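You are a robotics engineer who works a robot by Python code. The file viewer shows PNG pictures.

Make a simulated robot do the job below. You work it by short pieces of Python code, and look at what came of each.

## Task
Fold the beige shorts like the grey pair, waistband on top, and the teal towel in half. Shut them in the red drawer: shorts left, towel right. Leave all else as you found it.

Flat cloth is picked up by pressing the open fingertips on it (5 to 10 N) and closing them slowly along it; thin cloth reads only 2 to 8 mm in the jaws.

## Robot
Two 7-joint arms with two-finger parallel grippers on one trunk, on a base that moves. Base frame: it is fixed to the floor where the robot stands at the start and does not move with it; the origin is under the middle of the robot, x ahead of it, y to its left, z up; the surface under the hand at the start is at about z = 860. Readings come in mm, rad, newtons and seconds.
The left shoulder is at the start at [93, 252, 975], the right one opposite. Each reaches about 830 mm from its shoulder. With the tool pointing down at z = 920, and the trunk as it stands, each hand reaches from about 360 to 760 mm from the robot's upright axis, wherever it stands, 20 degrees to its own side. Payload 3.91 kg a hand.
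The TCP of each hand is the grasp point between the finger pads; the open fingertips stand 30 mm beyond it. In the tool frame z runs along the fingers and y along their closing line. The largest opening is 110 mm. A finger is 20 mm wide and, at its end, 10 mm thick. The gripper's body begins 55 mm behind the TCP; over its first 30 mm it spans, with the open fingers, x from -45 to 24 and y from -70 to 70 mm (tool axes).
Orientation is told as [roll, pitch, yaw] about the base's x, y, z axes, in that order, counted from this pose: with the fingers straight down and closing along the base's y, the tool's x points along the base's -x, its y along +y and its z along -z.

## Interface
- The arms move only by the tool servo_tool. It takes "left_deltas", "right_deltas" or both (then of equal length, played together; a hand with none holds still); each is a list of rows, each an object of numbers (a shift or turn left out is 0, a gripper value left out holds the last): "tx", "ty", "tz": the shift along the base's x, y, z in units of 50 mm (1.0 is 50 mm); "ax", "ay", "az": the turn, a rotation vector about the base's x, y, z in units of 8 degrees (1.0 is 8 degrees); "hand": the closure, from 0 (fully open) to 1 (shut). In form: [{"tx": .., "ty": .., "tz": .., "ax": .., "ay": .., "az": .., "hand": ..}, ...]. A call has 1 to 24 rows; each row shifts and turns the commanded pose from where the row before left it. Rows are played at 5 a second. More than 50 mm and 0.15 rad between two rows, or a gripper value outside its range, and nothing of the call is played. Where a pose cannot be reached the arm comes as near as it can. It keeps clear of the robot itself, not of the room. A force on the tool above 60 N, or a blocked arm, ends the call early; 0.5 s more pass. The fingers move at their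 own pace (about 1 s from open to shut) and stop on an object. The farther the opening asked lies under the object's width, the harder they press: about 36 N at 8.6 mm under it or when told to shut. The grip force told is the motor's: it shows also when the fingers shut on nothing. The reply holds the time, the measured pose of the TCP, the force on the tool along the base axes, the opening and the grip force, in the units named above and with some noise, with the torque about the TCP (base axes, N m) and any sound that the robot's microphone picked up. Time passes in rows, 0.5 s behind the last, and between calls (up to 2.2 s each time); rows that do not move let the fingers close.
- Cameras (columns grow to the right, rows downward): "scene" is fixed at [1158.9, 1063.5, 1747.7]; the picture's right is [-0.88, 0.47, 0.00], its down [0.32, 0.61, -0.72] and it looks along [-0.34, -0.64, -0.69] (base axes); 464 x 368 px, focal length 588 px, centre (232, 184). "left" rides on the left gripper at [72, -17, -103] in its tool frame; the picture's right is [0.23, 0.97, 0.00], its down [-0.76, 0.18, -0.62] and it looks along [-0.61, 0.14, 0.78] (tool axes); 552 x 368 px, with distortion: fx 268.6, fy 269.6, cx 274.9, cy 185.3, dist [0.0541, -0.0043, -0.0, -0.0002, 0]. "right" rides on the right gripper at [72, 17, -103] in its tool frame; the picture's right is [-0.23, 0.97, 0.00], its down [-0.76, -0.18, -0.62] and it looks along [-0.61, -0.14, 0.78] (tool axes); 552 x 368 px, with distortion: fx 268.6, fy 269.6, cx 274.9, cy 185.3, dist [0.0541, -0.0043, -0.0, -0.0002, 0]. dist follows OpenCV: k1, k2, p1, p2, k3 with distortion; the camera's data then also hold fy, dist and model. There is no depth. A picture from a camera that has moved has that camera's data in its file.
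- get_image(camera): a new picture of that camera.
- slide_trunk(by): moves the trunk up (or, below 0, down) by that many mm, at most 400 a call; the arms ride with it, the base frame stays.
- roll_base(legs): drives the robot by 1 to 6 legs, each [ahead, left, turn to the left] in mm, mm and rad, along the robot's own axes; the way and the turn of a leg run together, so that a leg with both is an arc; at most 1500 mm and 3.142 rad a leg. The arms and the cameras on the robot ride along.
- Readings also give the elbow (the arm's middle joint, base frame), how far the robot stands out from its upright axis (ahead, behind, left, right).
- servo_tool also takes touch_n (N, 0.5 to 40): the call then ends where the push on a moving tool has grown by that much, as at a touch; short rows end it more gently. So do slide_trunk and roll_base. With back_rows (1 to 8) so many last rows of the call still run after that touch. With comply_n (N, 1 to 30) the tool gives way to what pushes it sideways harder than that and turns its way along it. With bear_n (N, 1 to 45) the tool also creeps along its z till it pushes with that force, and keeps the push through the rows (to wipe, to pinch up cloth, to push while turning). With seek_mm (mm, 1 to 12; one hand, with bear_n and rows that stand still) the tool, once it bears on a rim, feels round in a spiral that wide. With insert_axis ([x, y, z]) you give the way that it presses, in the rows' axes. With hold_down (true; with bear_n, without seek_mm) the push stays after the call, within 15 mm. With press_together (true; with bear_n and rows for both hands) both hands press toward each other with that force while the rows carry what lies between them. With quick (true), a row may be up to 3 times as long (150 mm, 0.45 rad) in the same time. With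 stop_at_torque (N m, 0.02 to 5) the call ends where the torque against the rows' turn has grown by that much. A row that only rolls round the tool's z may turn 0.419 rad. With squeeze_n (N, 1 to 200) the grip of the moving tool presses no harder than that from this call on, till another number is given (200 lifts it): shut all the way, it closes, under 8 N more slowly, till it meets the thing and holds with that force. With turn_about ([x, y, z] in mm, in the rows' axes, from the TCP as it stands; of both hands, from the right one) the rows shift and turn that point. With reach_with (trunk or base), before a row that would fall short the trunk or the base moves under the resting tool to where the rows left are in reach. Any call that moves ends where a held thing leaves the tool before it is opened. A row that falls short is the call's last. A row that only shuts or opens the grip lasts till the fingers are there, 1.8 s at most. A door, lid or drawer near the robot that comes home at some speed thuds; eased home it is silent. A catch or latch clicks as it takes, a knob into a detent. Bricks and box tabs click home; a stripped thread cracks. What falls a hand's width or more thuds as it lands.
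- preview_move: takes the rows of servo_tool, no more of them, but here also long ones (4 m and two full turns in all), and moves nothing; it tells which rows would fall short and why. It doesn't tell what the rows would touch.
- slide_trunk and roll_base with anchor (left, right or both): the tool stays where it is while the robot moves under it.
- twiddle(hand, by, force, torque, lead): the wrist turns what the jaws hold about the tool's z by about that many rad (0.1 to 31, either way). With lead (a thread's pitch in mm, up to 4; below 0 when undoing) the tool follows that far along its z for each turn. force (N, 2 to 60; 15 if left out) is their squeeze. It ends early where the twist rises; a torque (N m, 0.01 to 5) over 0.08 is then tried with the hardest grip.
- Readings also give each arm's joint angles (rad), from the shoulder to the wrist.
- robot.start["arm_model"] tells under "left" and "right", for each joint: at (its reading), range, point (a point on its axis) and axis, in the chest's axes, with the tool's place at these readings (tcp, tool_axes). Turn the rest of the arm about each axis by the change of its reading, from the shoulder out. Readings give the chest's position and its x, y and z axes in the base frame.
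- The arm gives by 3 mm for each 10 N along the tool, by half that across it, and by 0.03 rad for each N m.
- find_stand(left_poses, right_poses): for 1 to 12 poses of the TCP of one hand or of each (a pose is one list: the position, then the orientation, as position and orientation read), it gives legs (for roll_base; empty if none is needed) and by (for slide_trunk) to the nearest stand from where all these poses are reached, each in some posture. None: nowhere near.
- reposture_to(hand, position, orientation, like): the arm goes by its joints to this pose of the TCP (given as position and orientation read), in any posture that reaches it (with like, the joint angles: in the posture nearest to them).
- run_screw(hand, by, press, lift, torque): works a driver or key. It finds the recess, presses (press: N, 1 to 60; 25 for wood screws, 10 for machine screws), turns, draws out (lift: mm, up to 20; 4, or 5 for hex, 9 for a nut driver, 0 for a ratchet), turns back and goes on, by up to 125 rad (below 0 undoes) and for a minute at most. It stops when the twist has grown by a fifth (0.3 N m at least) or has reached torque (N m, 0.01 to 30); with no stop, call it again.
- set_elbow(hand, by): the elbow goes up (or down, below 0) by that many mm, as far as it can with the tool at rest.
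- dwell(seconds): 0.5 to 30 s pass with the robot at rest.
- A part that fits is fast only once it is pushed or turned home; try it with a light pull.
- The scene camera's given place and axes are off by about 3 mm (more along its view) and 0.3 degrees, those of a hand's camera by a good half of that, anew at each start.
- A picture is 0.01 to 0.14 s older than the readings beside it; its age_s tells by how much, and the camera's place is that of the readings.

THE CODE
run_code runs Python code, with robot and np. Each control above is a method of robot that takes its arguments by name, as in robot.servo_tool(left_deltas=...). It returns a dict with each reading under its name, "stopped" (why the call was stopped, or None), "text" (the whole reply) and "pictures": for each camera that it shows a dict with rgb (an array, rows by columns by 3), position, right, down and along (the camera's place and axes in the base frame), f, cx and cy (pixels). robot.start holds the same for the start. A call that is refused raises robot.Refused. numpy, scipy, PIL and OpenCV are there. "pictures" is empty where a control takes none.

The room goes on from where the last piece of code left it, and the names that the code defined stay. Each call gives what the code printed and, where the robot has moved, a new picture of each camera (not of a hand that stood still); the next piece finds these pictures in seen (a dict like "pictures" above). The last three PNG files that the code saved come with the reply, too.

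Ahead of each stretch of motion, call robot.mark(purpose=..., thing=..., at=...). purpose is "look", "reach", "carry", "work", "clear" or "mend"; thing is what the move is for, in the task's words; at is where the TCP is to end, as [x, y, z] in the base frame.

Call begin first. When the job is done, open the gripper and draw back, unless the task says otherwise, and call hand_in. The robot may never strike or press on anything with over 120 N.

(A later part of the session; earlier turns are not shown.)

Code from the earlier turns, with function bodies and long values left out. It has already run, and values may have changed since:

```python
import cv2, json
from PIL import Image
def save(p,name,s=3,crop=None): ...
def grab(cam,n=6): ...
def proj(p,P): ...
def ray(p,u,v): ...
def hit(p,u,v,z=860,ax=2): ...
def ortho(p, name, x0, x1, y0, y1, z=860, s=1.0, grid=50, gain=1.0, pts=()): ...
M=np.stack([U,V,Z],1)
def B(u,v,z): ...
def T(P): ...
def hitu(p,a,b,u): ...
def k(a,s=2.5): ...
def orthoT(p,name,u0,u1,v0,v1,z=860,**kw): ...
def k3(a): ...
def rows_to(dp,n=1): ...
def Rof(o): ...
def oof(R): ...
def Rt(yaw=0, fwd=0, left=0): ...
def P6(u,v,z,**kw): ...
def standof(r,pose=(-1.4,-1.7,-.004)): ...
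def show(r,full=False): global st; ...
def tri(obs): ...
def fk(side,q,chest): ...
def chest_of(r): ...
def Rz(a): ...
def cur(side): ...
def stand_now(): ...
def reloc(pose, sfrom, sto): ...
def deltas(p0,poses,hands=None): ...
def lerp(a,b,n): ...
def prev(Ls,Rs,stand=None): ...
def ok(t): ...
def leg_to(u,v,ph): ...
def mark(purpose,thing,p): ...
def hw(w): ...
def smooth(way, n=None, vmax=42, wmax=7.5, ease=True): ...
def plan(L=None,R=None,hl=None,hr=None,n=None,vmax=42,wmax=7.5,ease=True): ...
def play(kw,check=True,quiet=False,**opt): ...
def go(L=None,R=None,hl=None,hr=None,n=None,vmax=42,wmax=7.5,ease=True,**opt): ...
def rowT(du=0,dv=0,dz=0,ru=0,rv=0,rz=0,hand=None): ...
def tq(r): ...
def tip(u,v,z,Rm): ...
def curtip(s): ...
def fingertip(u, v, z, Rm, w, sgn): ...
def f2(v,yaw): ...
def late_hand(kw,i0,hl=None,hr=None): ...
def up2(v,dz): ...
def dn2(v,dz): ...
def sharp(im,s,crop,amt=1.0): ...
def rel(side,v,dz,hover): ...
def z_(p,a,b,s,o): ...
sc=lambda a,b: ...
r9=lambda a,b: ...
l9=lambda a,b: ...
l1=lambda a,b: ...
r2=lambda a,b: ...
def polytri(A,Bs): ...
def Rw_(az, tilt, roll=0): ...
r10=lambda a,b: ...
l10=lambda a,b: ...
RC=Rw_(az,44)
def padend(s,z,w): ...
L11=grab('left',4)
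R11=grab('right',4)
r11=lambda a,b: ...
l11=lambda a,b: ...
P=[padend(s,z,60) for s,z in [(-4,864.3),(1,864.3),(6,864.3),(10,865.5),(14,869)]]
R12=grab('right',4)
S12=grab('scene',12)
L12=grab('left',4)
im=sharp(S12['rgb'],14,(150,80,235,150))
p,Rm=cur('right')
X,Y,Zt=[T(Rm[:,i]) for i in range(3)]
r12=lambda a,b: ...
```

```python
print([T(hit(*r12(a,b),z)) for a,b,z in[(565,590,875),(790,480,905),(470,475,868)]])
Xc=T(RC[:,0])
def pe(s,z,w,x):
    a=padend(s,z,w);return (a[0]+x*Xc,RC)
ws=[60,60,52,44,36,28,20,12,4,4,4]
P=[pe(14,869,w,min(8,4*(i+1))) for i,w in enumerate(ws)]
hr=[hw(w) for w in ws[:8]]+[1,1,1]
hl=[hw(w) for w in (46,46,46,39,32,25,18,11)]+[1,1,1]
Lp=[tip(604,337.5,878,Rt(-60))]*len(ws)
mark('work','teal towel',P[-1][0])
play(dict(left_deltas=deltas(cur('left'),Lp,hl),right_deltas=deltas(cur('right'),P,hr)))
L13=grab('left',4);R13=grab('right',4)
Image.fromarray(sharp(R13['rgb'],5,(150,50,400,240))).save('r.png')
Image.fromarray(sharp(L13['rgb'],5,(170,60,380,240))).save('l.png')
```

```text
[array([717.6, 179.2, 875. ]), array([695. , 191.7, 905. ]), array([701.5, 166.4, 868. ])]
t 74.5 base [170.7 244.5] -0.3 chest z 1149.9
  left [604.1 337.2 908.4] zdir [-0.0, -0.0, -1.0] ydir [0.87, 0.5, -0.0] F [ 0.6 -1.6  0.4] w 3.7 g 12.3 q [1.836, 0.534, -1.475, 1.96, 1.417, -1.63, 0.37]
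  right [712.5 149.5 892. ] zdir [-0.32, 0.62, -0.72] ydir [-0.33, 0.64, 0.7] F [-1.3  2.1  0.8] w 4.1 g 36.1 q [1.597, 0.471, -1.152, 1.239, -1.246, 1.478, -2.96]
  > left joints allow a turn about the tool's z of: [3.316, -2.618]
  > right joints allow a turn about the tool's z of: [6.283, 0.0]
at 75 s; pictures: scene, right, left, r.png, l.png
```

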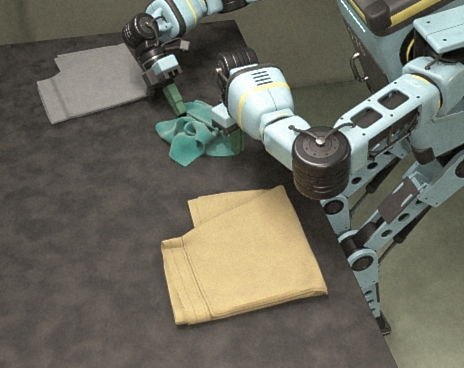

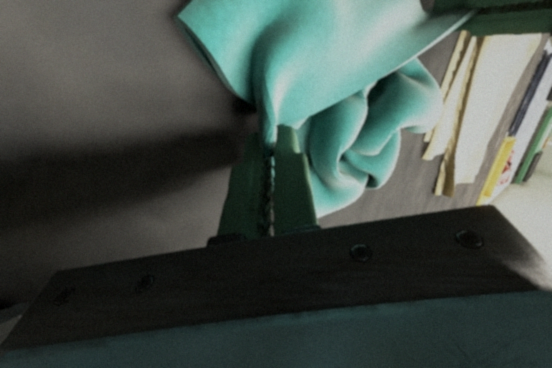

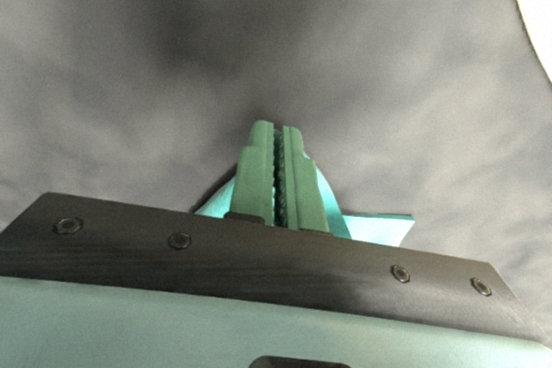

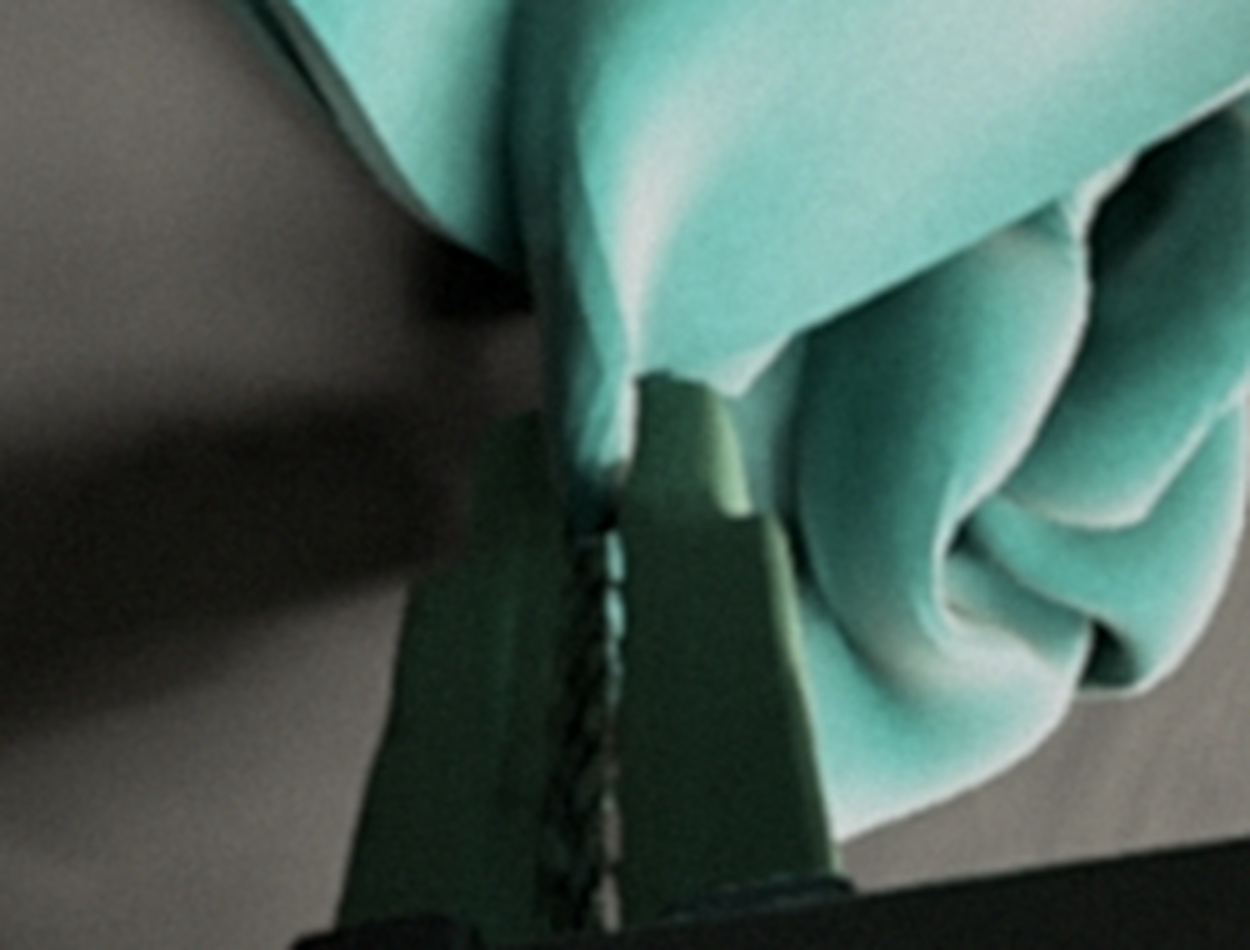

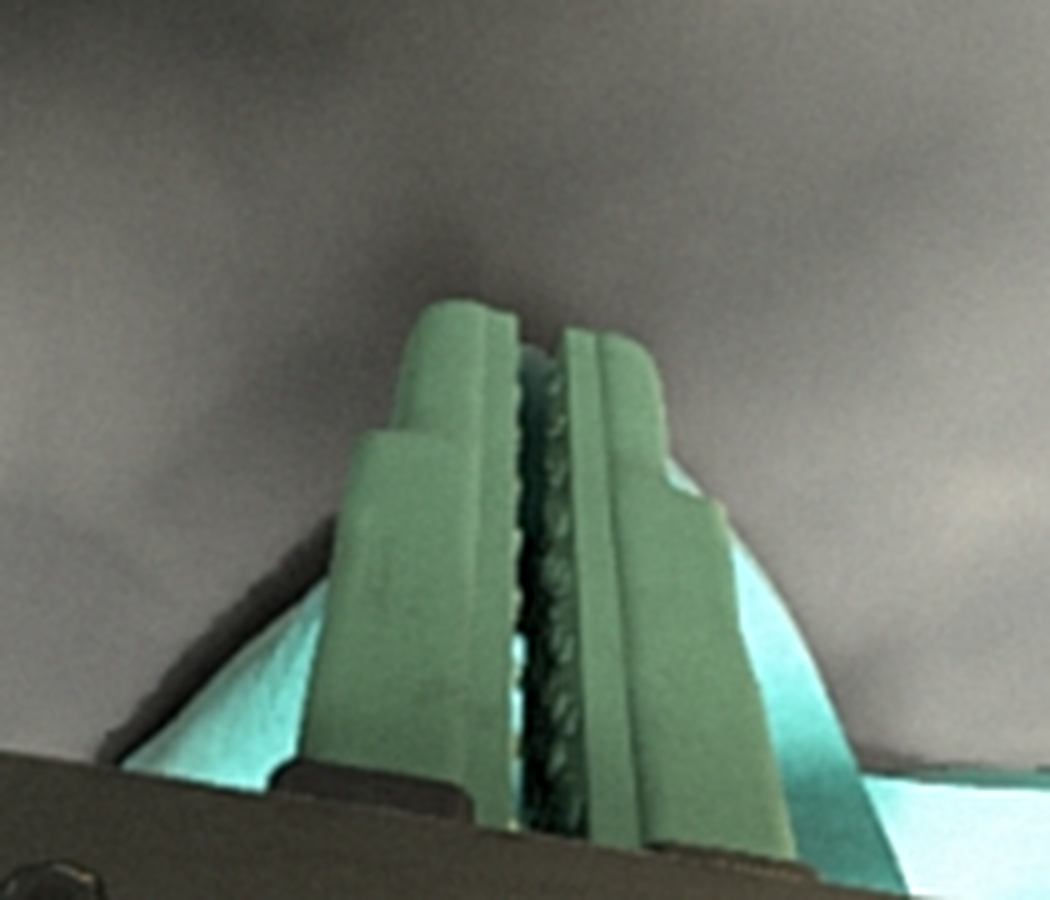

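```python
print(curtip('left'),curtip('right'))
Lw=[tip(625,348,960,Rt(-66,fwd=3)),tip(690,358,1100,Rt(-80,fwd=15)),tip(745,360,1230,Rt(-90,fwd=30))]
Rw=[tip(705,176,952,Rw_(20,44)),tip(725,170,1095,Rw_(0,46)),tip(745,168,1225,Rw_(-20,50))]
mark('work','teal towel',Lw[-1][0])
go(L=Lw,R=Rw,hl=1,hr=1,vmax=30)
S13=grab('scene',4);save(S13,'s.png',3)
```

```text
[604.  337.2 878.4] [703.  168.1 870.5]
t 78.0 base [170.7 244.4] -0.3 chest z 1148.8
  left [ 728.9  360.3 1256.1] zdir [0.5, 0.0, -0.87] ydir [0.87, 0.0, 0.5] F [ 0.   0.  -0.1] w 3.4 g 11.7 q [2.494, 0.442, -1.353, 1.51, 1.497, -1.759, -0.511]
  right [ 736.8  146.  1244.7] zdir [0.27, 0.72, -0.64] ydir [0.22, 0.6, 0.77] F [-0.7  0.4  0.4] w 3.7 g 36.5 q [2.135, 0.586, -1.005, 1.497, -1.307, 1.346, -1.796]
  > left joints allow a turn about the tool's z of: [2.443, -3.491]
  > right joints allow a turn about the tool's z of: [5.411, -1.222]
at 78 s; pictures: scene, right, left, s.png
```

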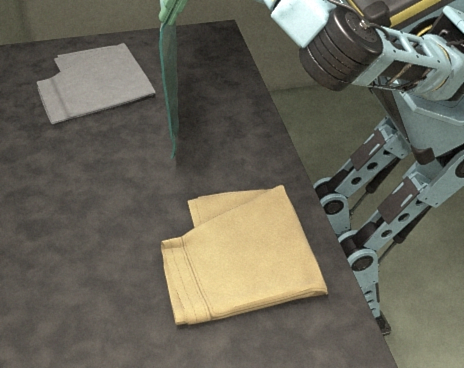

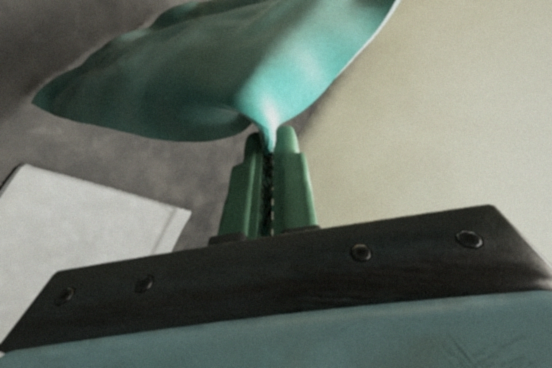

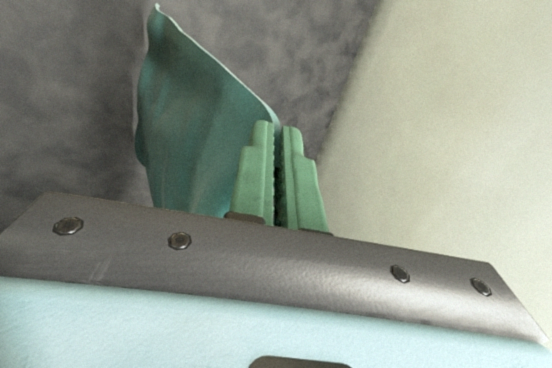

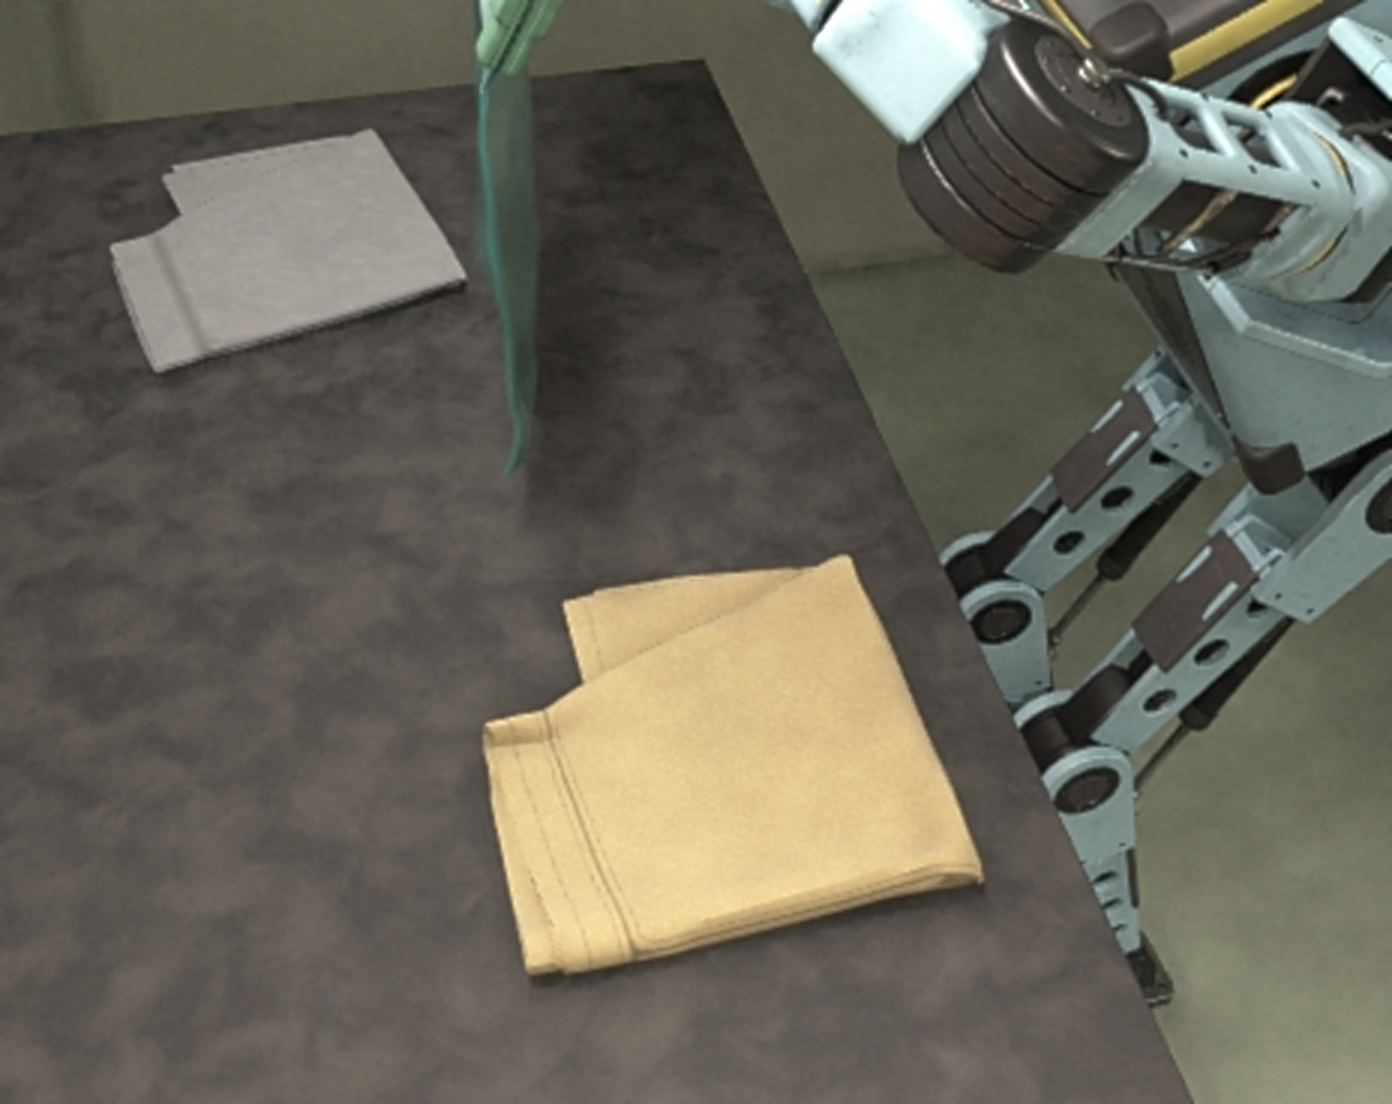

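```python
L14=grab('left',4);R14=grab('right',4);S14=grab('scene',4)
Image.fromarray(sharp(R14['rgb'],3,(0,0,420,220))).save('r.png')
Image.fromarray(sharp(L14['rgb'],4,(100,0,340,230))).save('l.png')
print('BL',tri([(S14,k3(510),k3(474)),(L14,157,5)]))
print('BR',hitu(R14,32,102,745),hitu(R14,32,102,725),hitu(R14,32,102,765))
```

```text
BL (array([758.6, 358.4, 902.2]), [3.9, 3.9])
BR [745.  138.7 719.5] [725.  132.4 839.4] [765.  145.  599.6]
at 81 s; pictures: r.png, l.png
```

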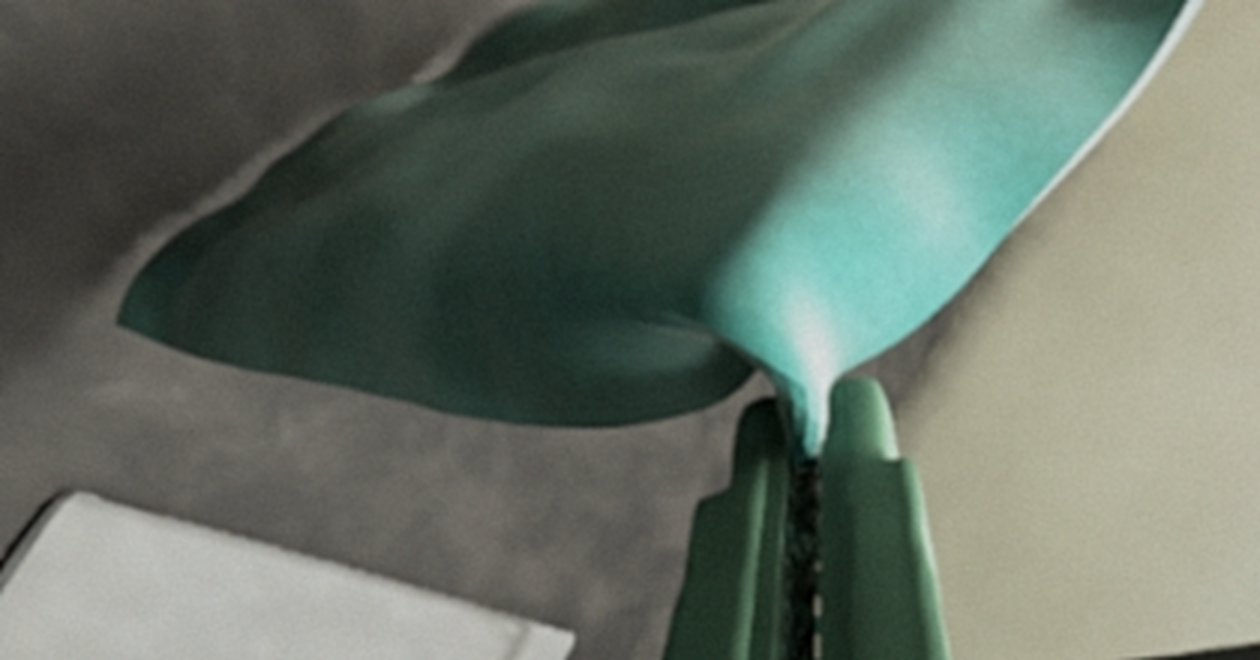

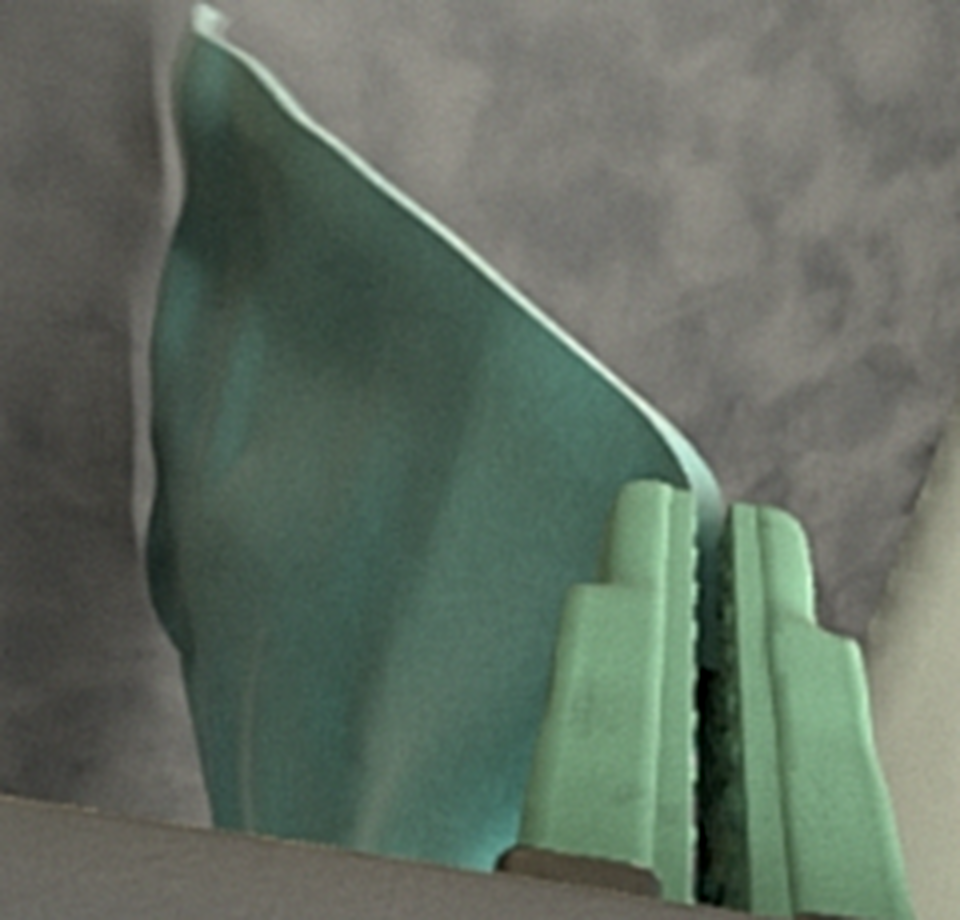

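```python
L14=grab('left',2);R14=grab('right',2);S14=grab('scene',2)
print('BL',tri([(S14,k3(510),k3(474)),(L14,151,2)]),'BR',hit(R14,39.7,107,900)@M)
path=[(764,1197,28,-18,48),(745,1181,26,-16,48),(700,1160,22,-14,46),(620,1090,12,-10,44),(562,1032,2,-6,42)]
Lw=[tip(u,360,z,Rt(-90,fwd=f)) for u,z,f,a,t in path]
Rw=[tip(u,168,z-3,Rw_(a,t)) for u,z,f,a,t in path]
go(L=Lw,R=Rw,hl=1,hr=1,vmax=24)
S15=grab('scene',4);orthoT(S15,'o.png',460,900,0,520,z=865,s=2)
```

```text
BL (array([755.4, 359.2, 901.4]), [7.3, 7.3]) BR [722.5 129.1 900. ]
t 85.7 base [170.7 244.4] -0.3 chest z 1150.1
  left [ 561.3  360.8 1061.4] zdir [0.03, -0.0, -1.0] ydir [1.0, 0.0, 0.03] F [ 0.6 -0.3 -0.2] w 3.4 g 12.0 q [2.196, 0.62, -1.391, 2.121, 1.798, -1.728, -0.035]
  right [ 559.6  147.5 1050.9] zdir [0.07, 0.67, -0.74] ydir [0.08, 0.74, 0.67] F [-0.5  1.1  0.7] w 3.7 g 35.8 q [1.768, 0.906, -1.087, 2.281, -1.421, 1.154, -1.705]
  > left joints allow a turn about the tool's z of: [2.967, -3.142]
  > right joints allow a turn about the tool's z of: [4.712, -1.222]
at 86 s; pictures: scene, right, left, o.png
```

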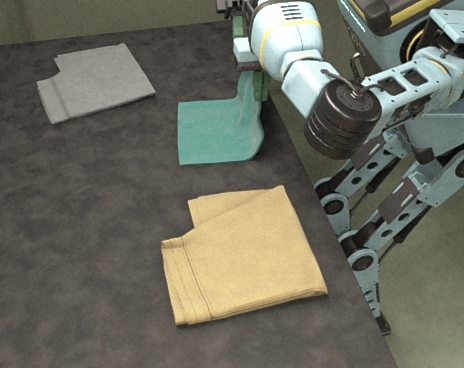

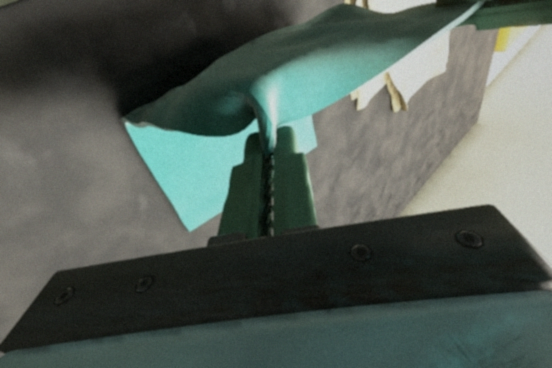

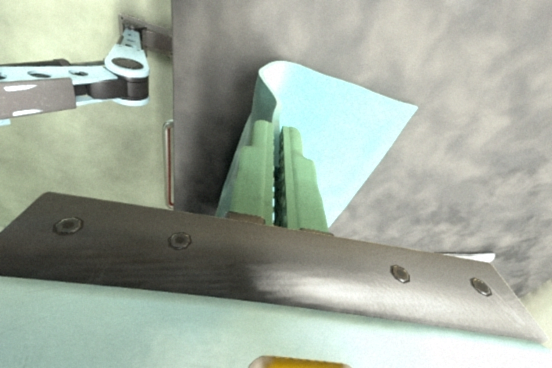

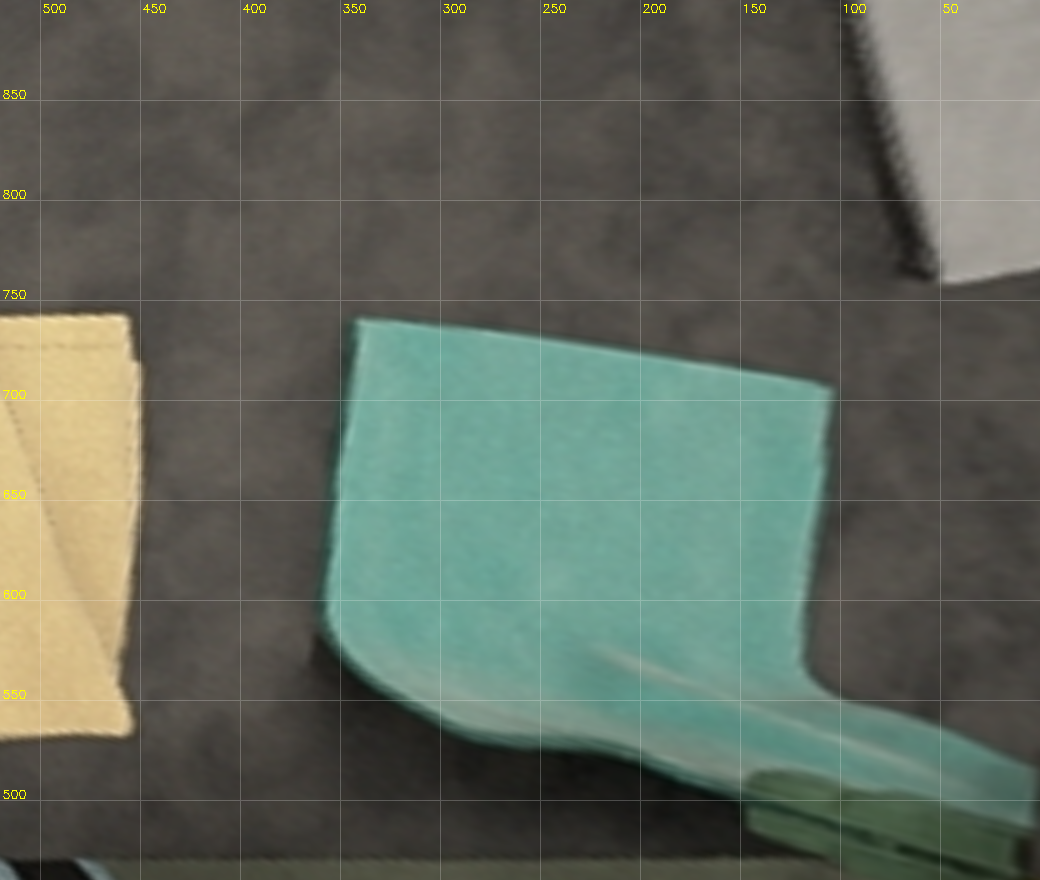

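```python
L15=grab('left',2);R15=grab('right',2)
cl=T(hit(L15,418,107,866));cr=T(hit(R15,191,232,862));print(cl,cr)
ed=np.array([.141,.99,0]);e=np.array([.99,-.141,0])
tl=cl-23*e-5*ed;tr=cr-13*e+45*ed;print(tl,tr,np.linalg.norm((tl-tr)[:2]))
Lw=[tip(590,359,1008,Rt(-92,fwd=-3)),tip(660,351,945,Rt(-96,fwd=-12)),tip(tl[0],tl[1],881,Rt(-98,fwd=-22))]
Rw=[tip(580,167,1003,Rw_(-7,41)),tip(643,161,940,Rw_(-8,39)),tip(tr[0],tr[1],879,Rw_(-8,38))]
go(L=Lw,R=Rw,hl=1,hr=1,vmax=22)
S15=grab('scene',4);orthoT(S15,'o.png',460,900,0,520,z=868,s=2)
```

```text
[742.2 347.9 866. ] [710.1 109.9 862. ]
[718.8 346.2 866. ] [703.6 156.3 862. ] 190.56934644313793
t 89.5 base [170.7 244.4] -0.3 chest z 1150.0
  left [729.6 345.3 908.9] zdir [-0.38, 0.01, -0.93] ydir [0.92, -0.14, -0.37] F [-0.5  0.4  0.2] w 3.4 g 11.0 q [1.913, 0.223, -1.531, 0.993, 1.737, -1.798, -0.916]
  right [701.  138.6 902.2] zdir [0.08, 0.61, -0.79] ydir [0.11, 0.78, 0.61] F [-0.7  1.   1. ] w 3.7 g 36.0 q [1.599, 0.707, -1.237, 1.709, -1.541, 1.086, -2.149]
  > left joints allow a turn about the tool's z of: [2.094, -4.014]
  > right joints allow a turn about the tool's z of: [5.061, -0.698]
at 90 s; pictures: scene, right, left, o.png
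```

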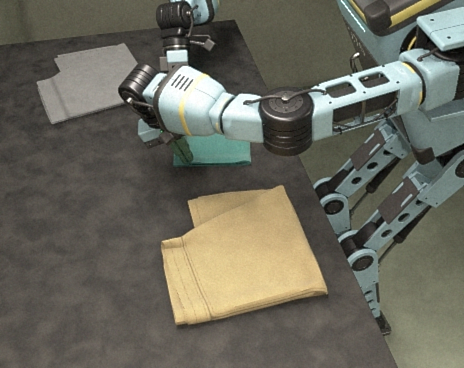

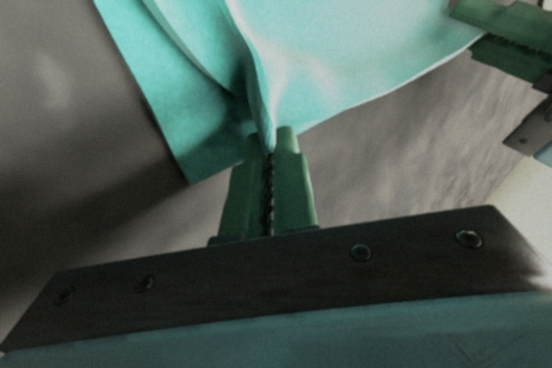

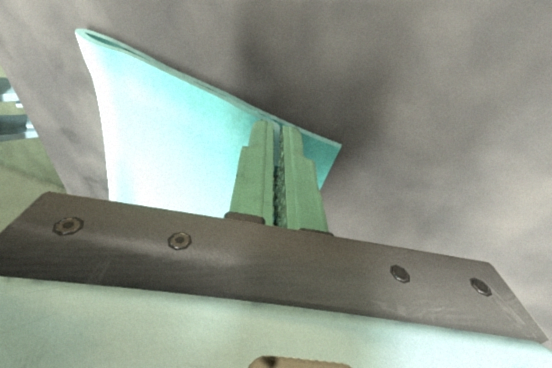

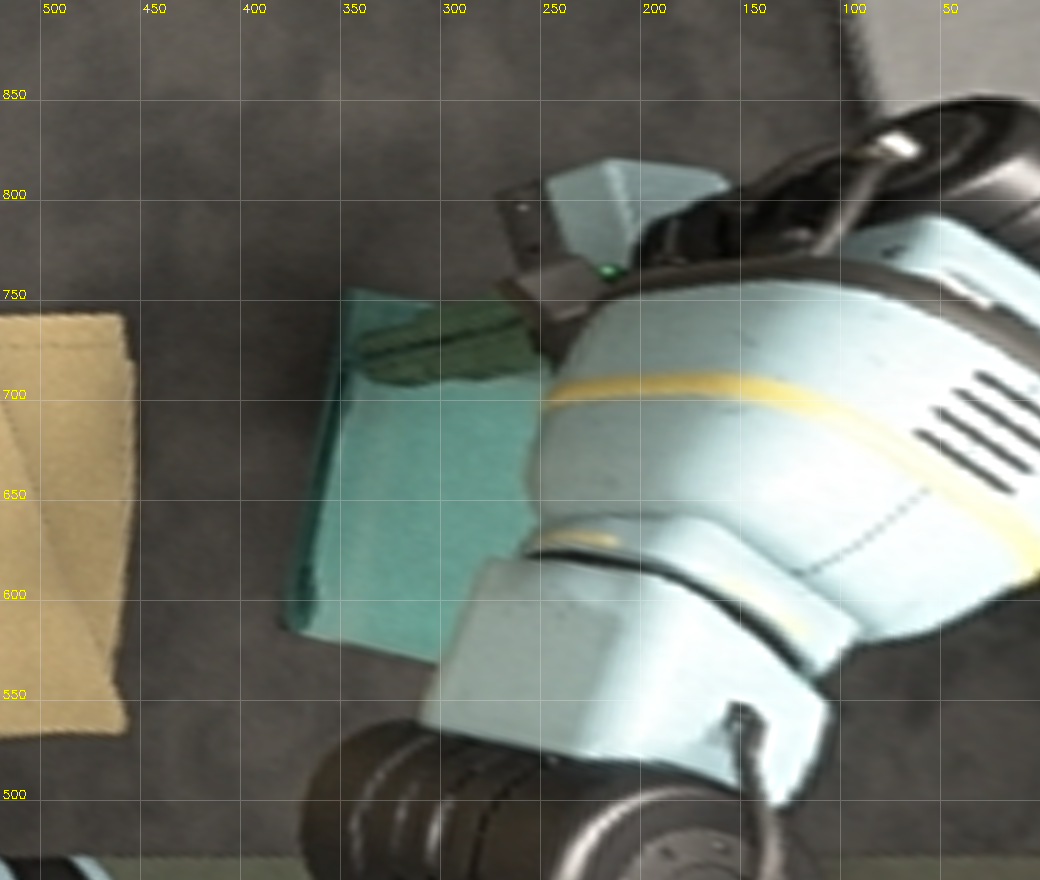

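```python
L16=grab('left',4);R16=grab('right',4)
orthoT(L16,'l.png',540,800,240,420,z=867,s=4,grid=20)
orthoT(R16,'r.png',540,800,60,380,z=864,s=3.5,grid=20)
Image.fromarray(sharp(R16['rgb'],3,(80,0,500,220))).save('r2.png')
print(T(hit(L16,342,145,866)),T(hit(R16,189,185,862)),curtip('left'),curtip('right'))
```

```text
[753.8 347.1 866. ] [703.  106.3 862. ] [718.4 345.5 881.1] [703.4 156.8 878.5]
at 90 s; pictures: l.png, r.png, r2.png
```

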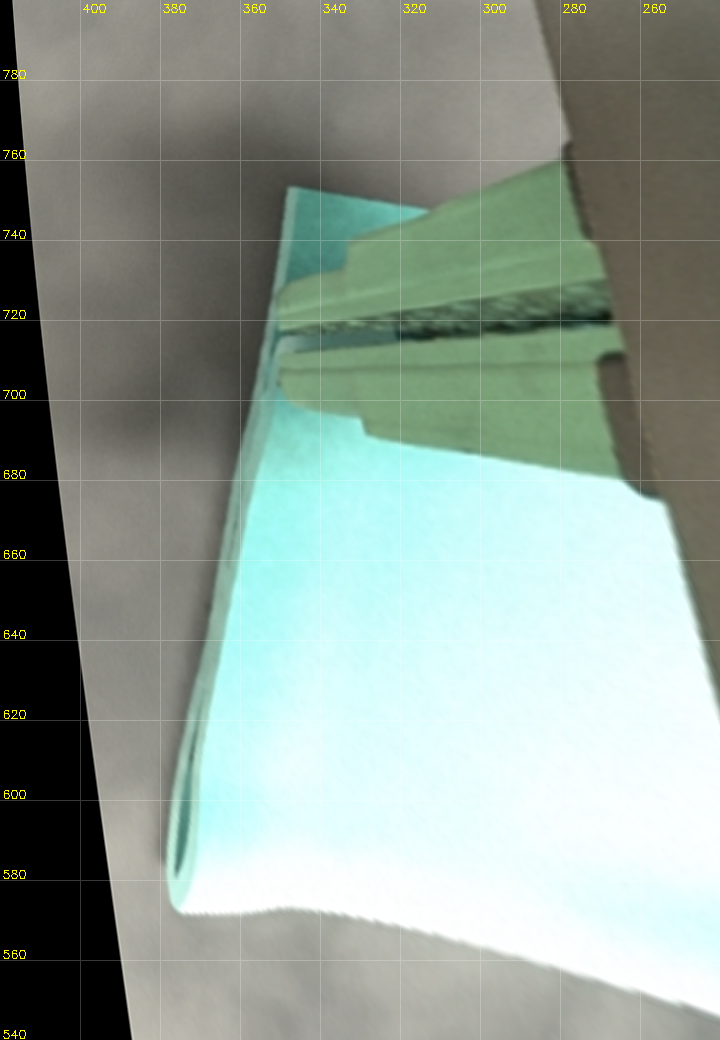

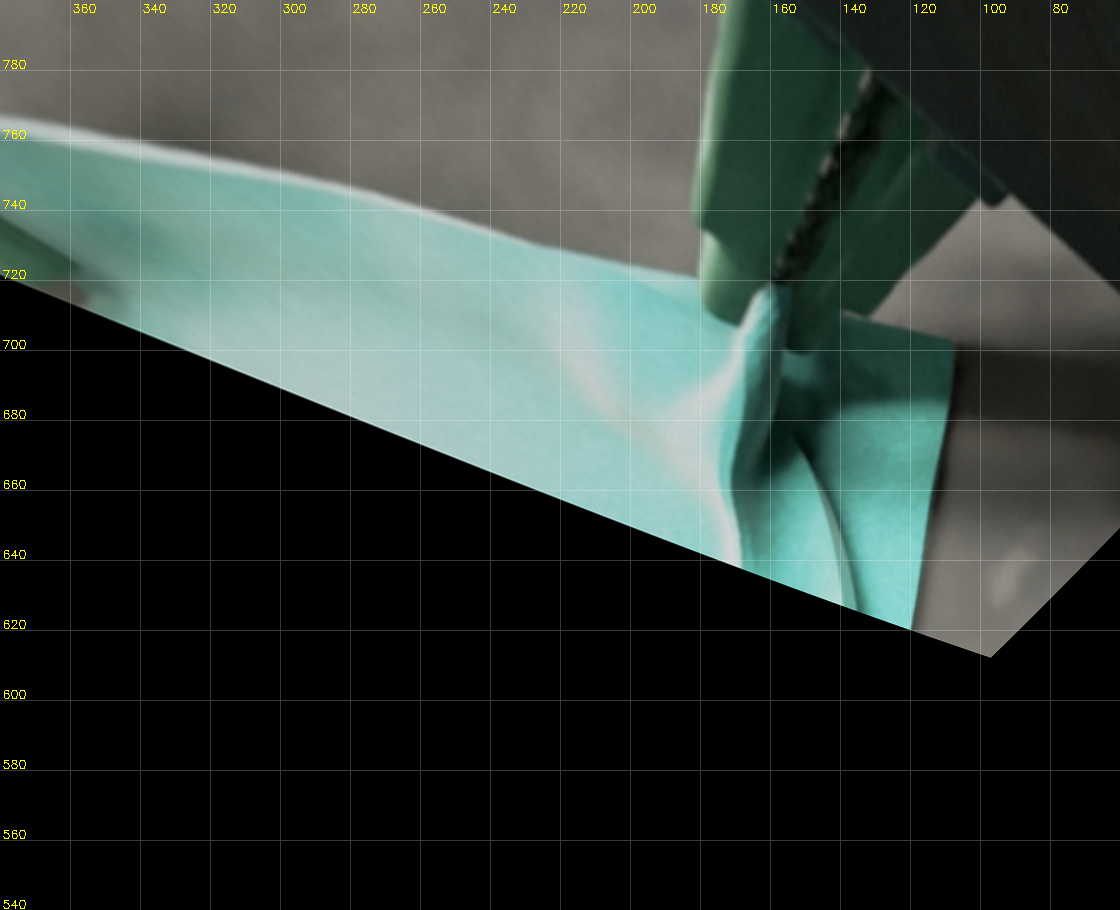

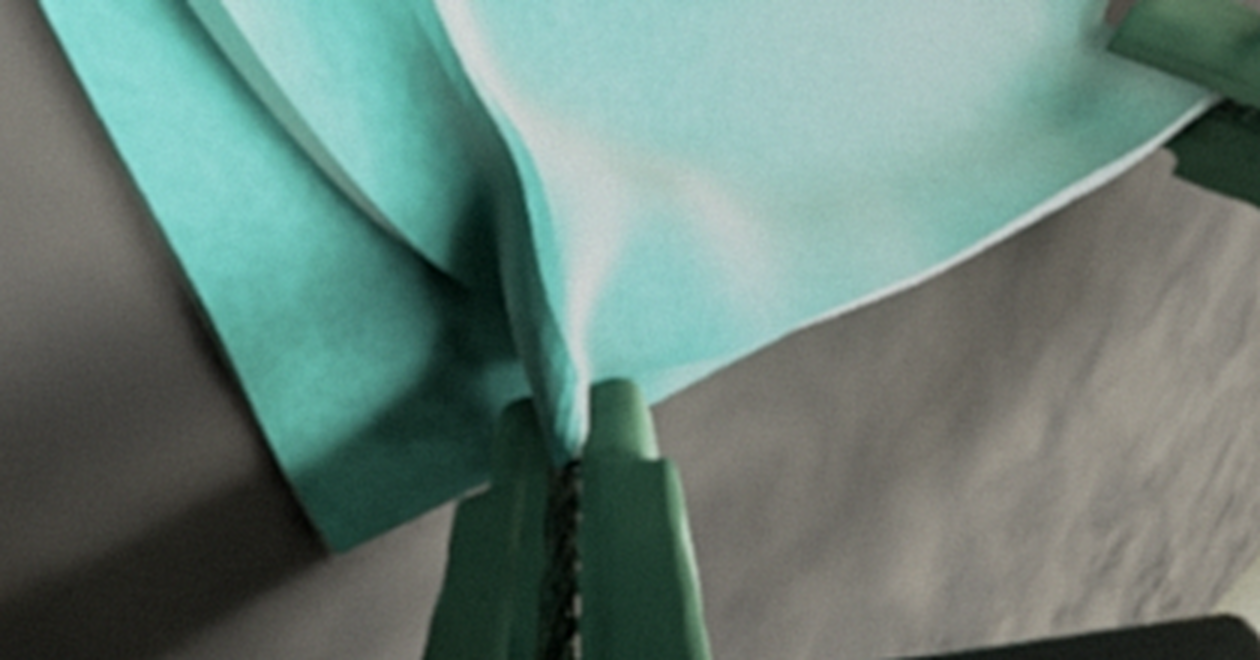

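```python
RL=Rt(-98,fwd=-22);RR=Rw_(-8,38)
Lp=[tip(721,345,888,RL),tip(725,345,890,RL),tip(727,345,886,RL),tip(728,345,886,RL),tip(732,345,886,Rt(-98,fwd=-19)),tip(745,344,888,Rt(-98,fwd=-14)),tip(760,344,895,Rt(-98,fwd=-9)),tip(766,346,920,Rt(-97,fwd=-4)),tip(760,352,955,Rt(-95,fwd=0))]
hl=[1,1,1,hw(18),hw(30),hw(36),hw(36),hw(36),hw(36)]
up=lambda u,v,z,w:fingertip(u,v,z,RR,w,1)
Rp=[up(704,162,892,4),up(705,162,903,4),up(705,161,908,4),up(705,161,908,22),up(705,159,908,40),up(704,148,908,44),up(703,132,912,44),up(700,115,932,44),up(695,105,965,44)]
hr=[1,1,1,hw(22),hw(40),hw(44),hw(44),hw(44),hw(44)]
mark('clear','teal towel',Lp[-1][0])
play(dict(left_deltas=deltas(cur('left'),Lp,hl),right_deltas=deltas(cur('right'),Rp,hr)))
L17=grab('left',4);R17=grab('right',4)
orthoT(L17,'l.png',500,800,60,420,z=870,s=3,grid=20)
orthoT(R17,'r.png',500,800,60,420,z=866,s=3,grid=20)
```

```text
t 91.8 base [170.7 244.5] -0.3 chest z 1148.6
  left [760.6 352.7 985.2] zdir [-0.0, -0.0, -1.0] ydir [1.0, -0.09, -0.0] F [ 0.1  0.2 -0.1] w 36.0 g 0.1 q [2.086, 0.361, -1.545, 1.288, 1.609, -1.621, -0.723]
  right [689.3  65.8 972.2] zdir [0.08, 0.61, -0.79] ydir [0.11, 0.78, 0.61] F [-0.5  0.7  0.8] w 43.5 g 0.1 q [1.681, 0.901, -1.152, 1.799, -1.375, 1.206, -2.201]
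  > left joints allow a turn about the tool's z of: [2.269, -3.665]
  > right joints allow a turn about the tool's z of: [5.236, -0.698]
at 92 s; pictures: scene, right, left, l.png, r.png
```

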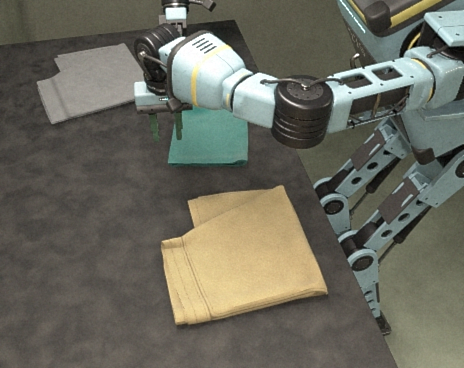

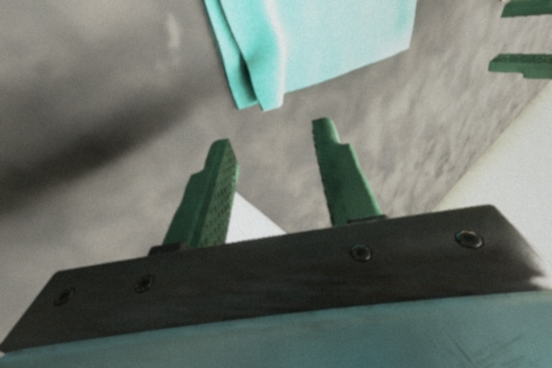

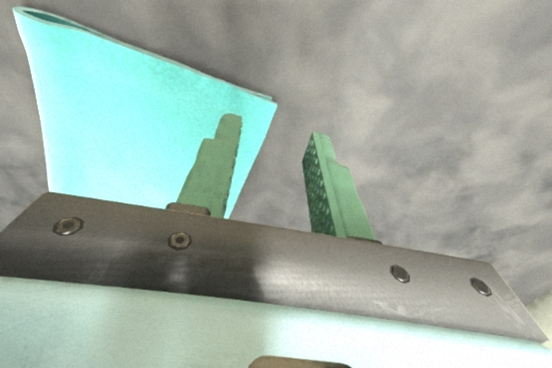

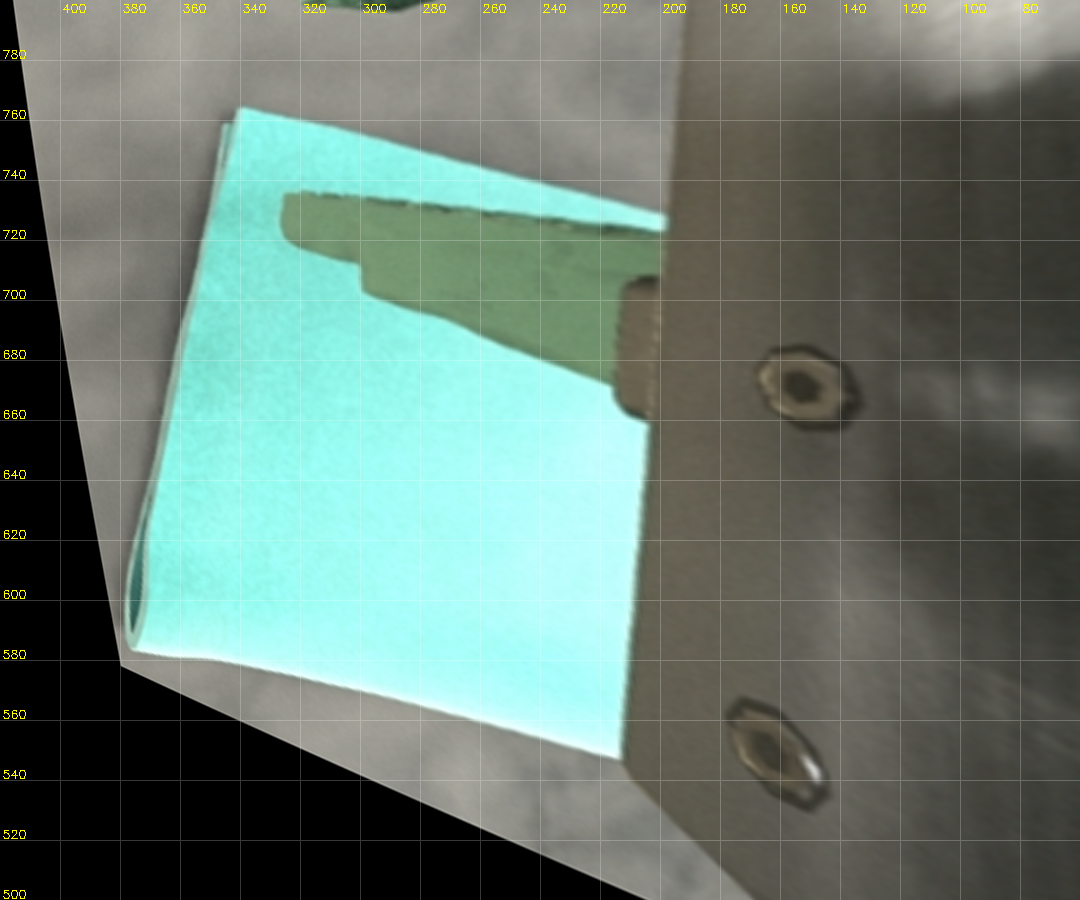

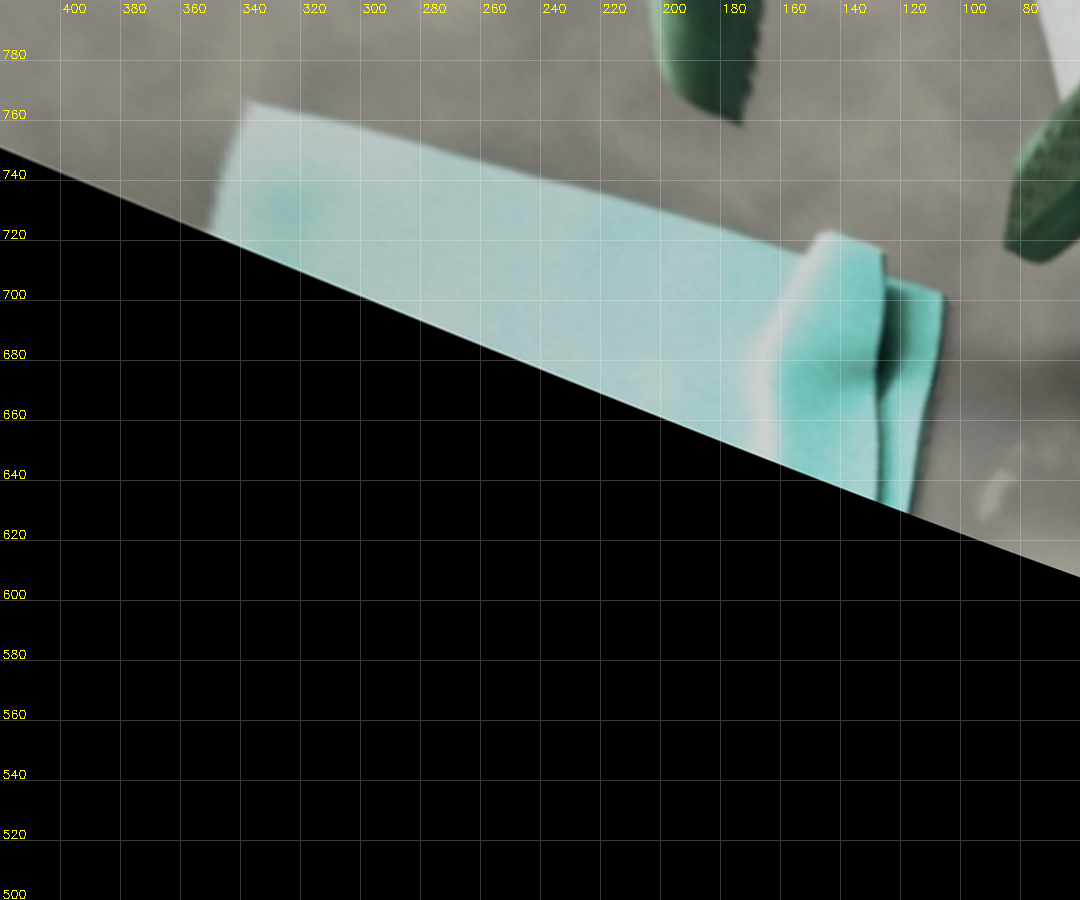

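```python
stD=(-130,430,0)
RH=Rt(-90,fwd=60);zH=T(RH[:,2]);bar=np.array([431,125,771.])
preH=(bar-75*zH,RH)
print(prev(None,[preH,(bar-10*zH,RH),(bar-10*zH-[200,0,0],RH),(bar-10*zH-[330,0,0],RH),(bar-10*zH-[400,0,0],RH)],stD))
```

```text
right hand would fall short: row 1, 2, 3, 4, 5 (row 1: the arm would meet the robot's body; short by 12.0 mm and 0.087 rad; another posture of the arm reaches the last pose; with reach_with the robot looks for a place from which the rows are in reach)
at 92 s; pictures: scene
```

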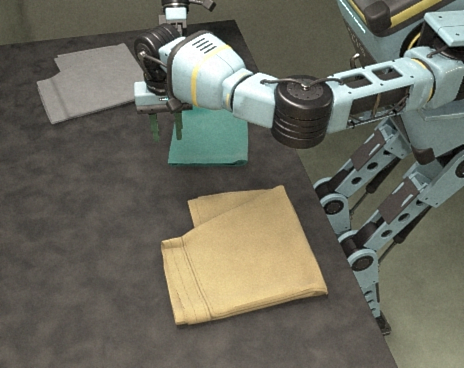

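```python
import re
def brief(t): return 'ok' if ok(t) else re.sub(r'; (no clear|another|the last|with reach).*','',t.replace('\n',' | '))[:150]
for sd in [(-130,430,0),(-170,380,0),(-170,480,0),(-190,300,0)]:
  for yaw,f in [(-90,45),(-90,55),(90,45),(90,60)]:
    RH=Rt(yaw,fwd=f);zH=T(RH[:,2])
    print(sd,yaw,f,brief(prev(None,[(bar-75*zH,RH)]+[(bar-10*zH-[d,0,0],RH) for d in(0,100,200,270,340,400)],sd)))
```

```text
(-130, 430, 0) -90 45 right hand would fall short: row 3, 4, 5, 6, 7 (row 3: joint 5 at its end (1 is at the shoulder); short by 82.0 mm and 0.0 rad
(-130, 430, 0) -90 55 right hand would fall short: row 1, 2, 3, 4 (row 1: joint 5 at its end (1 is at the shoulder); short by 18.0 mm and 0.14 rad
(-130, 430, 0) 90 45 right hand would fall short: row 2, 3, 4, 5, 6, 7 (row 2: joint 5, 7 at its end (1 is at the shoulder); short by 55.0 mm and 0.017 rad
(-130, 430, 0) 90 60 right hand would fall short: row 1, 2, 3, 4, 5, 6, 7 (row 1: joint 5, 7 at its end (1 is at the shoulder); short by 39.0 mm and 0.419 rad
(-170, 380, 0) -90 45 right hand would fall short: row 3, 4, 5, 6, 7 (row 3: joint 5 at its end (1 is at the shoulder); short by 63.0 mm and 0.0 rad
(-170, 380, 0) -90 55 right hand would fall short: row 1, 2, 3, 4, 5, 6, 7 (row 1: joint 5 at its end (1 is at the shoulder); short by 28.0 mm and 0.227 rad
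(-170, 380, 0) 90 45 right hand would fall short: row 3, 4, 5, 6, 7 (row 3: joint 5, 7 at its end (1 is at the shoulder); short by 67.0 mm and 0.0 rad
(-170, 380, 0) 90 60 right hand would fall short: row 1, 2, 3, 4, 5, 6, 7 (row 1: joint 5 at its end (1 is at the shoulder); short by 30.0 mm and 0.367 rad
(-170, 480, 0) -90 45 right hand would fall short: row 7 (row 7: joint 4 at its end (1 is at the shoulder); short by 50.0 mm and 0.0 rad
(-170, 480, 0) -90 55 ok
(-170, 480, 0) 90 45 right hand would fall short: row 3, 4, 5, 6, 7 (row 3: joint 5, 7 at its end (1 is at the shoulder); short by 83.0 mm and 0.0 rad
(-170, 480, 0) 90 60 right hand would fall short: row 1, 2, 3, 4, 5, 6, 7 (row 1: joint 5, 7 at its end (1 is at the shoulder); short by 38.0 mm and 0.349 rad
(-190, 300, 0) -90 45 right hand would fall short: row 4, 5, 6, 7 (row 4: joint 3, 5 at its end (1 is at the shoulder); short by 78.0 mm and 0.0 rad
(-190, 300, 0) -90 55 right hand would fall short: row 1, 2, 3, 4, 5, 6, 7 (row 1: joint 5 at its end (1 is at the shoulder); short by 34.0 mm and 0.297 rad
(-190, 300, 0) 90 45 right hand would fall short: row 4, 5, 6, 7 (row 4: joint 3, 5 at its end (1 is at the shoulder); short by 63.0 mm and 0.017 rad
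(-190, 300, 0) 90 60 right hand would fall short: row 1, 2, 3, 4, 5, 6, 7 (row 1: joint 3, 5 at its end (1 is at the shoulder); short by 15.0 mm and 0.192 rad
at 92 s; pictures: scene
```

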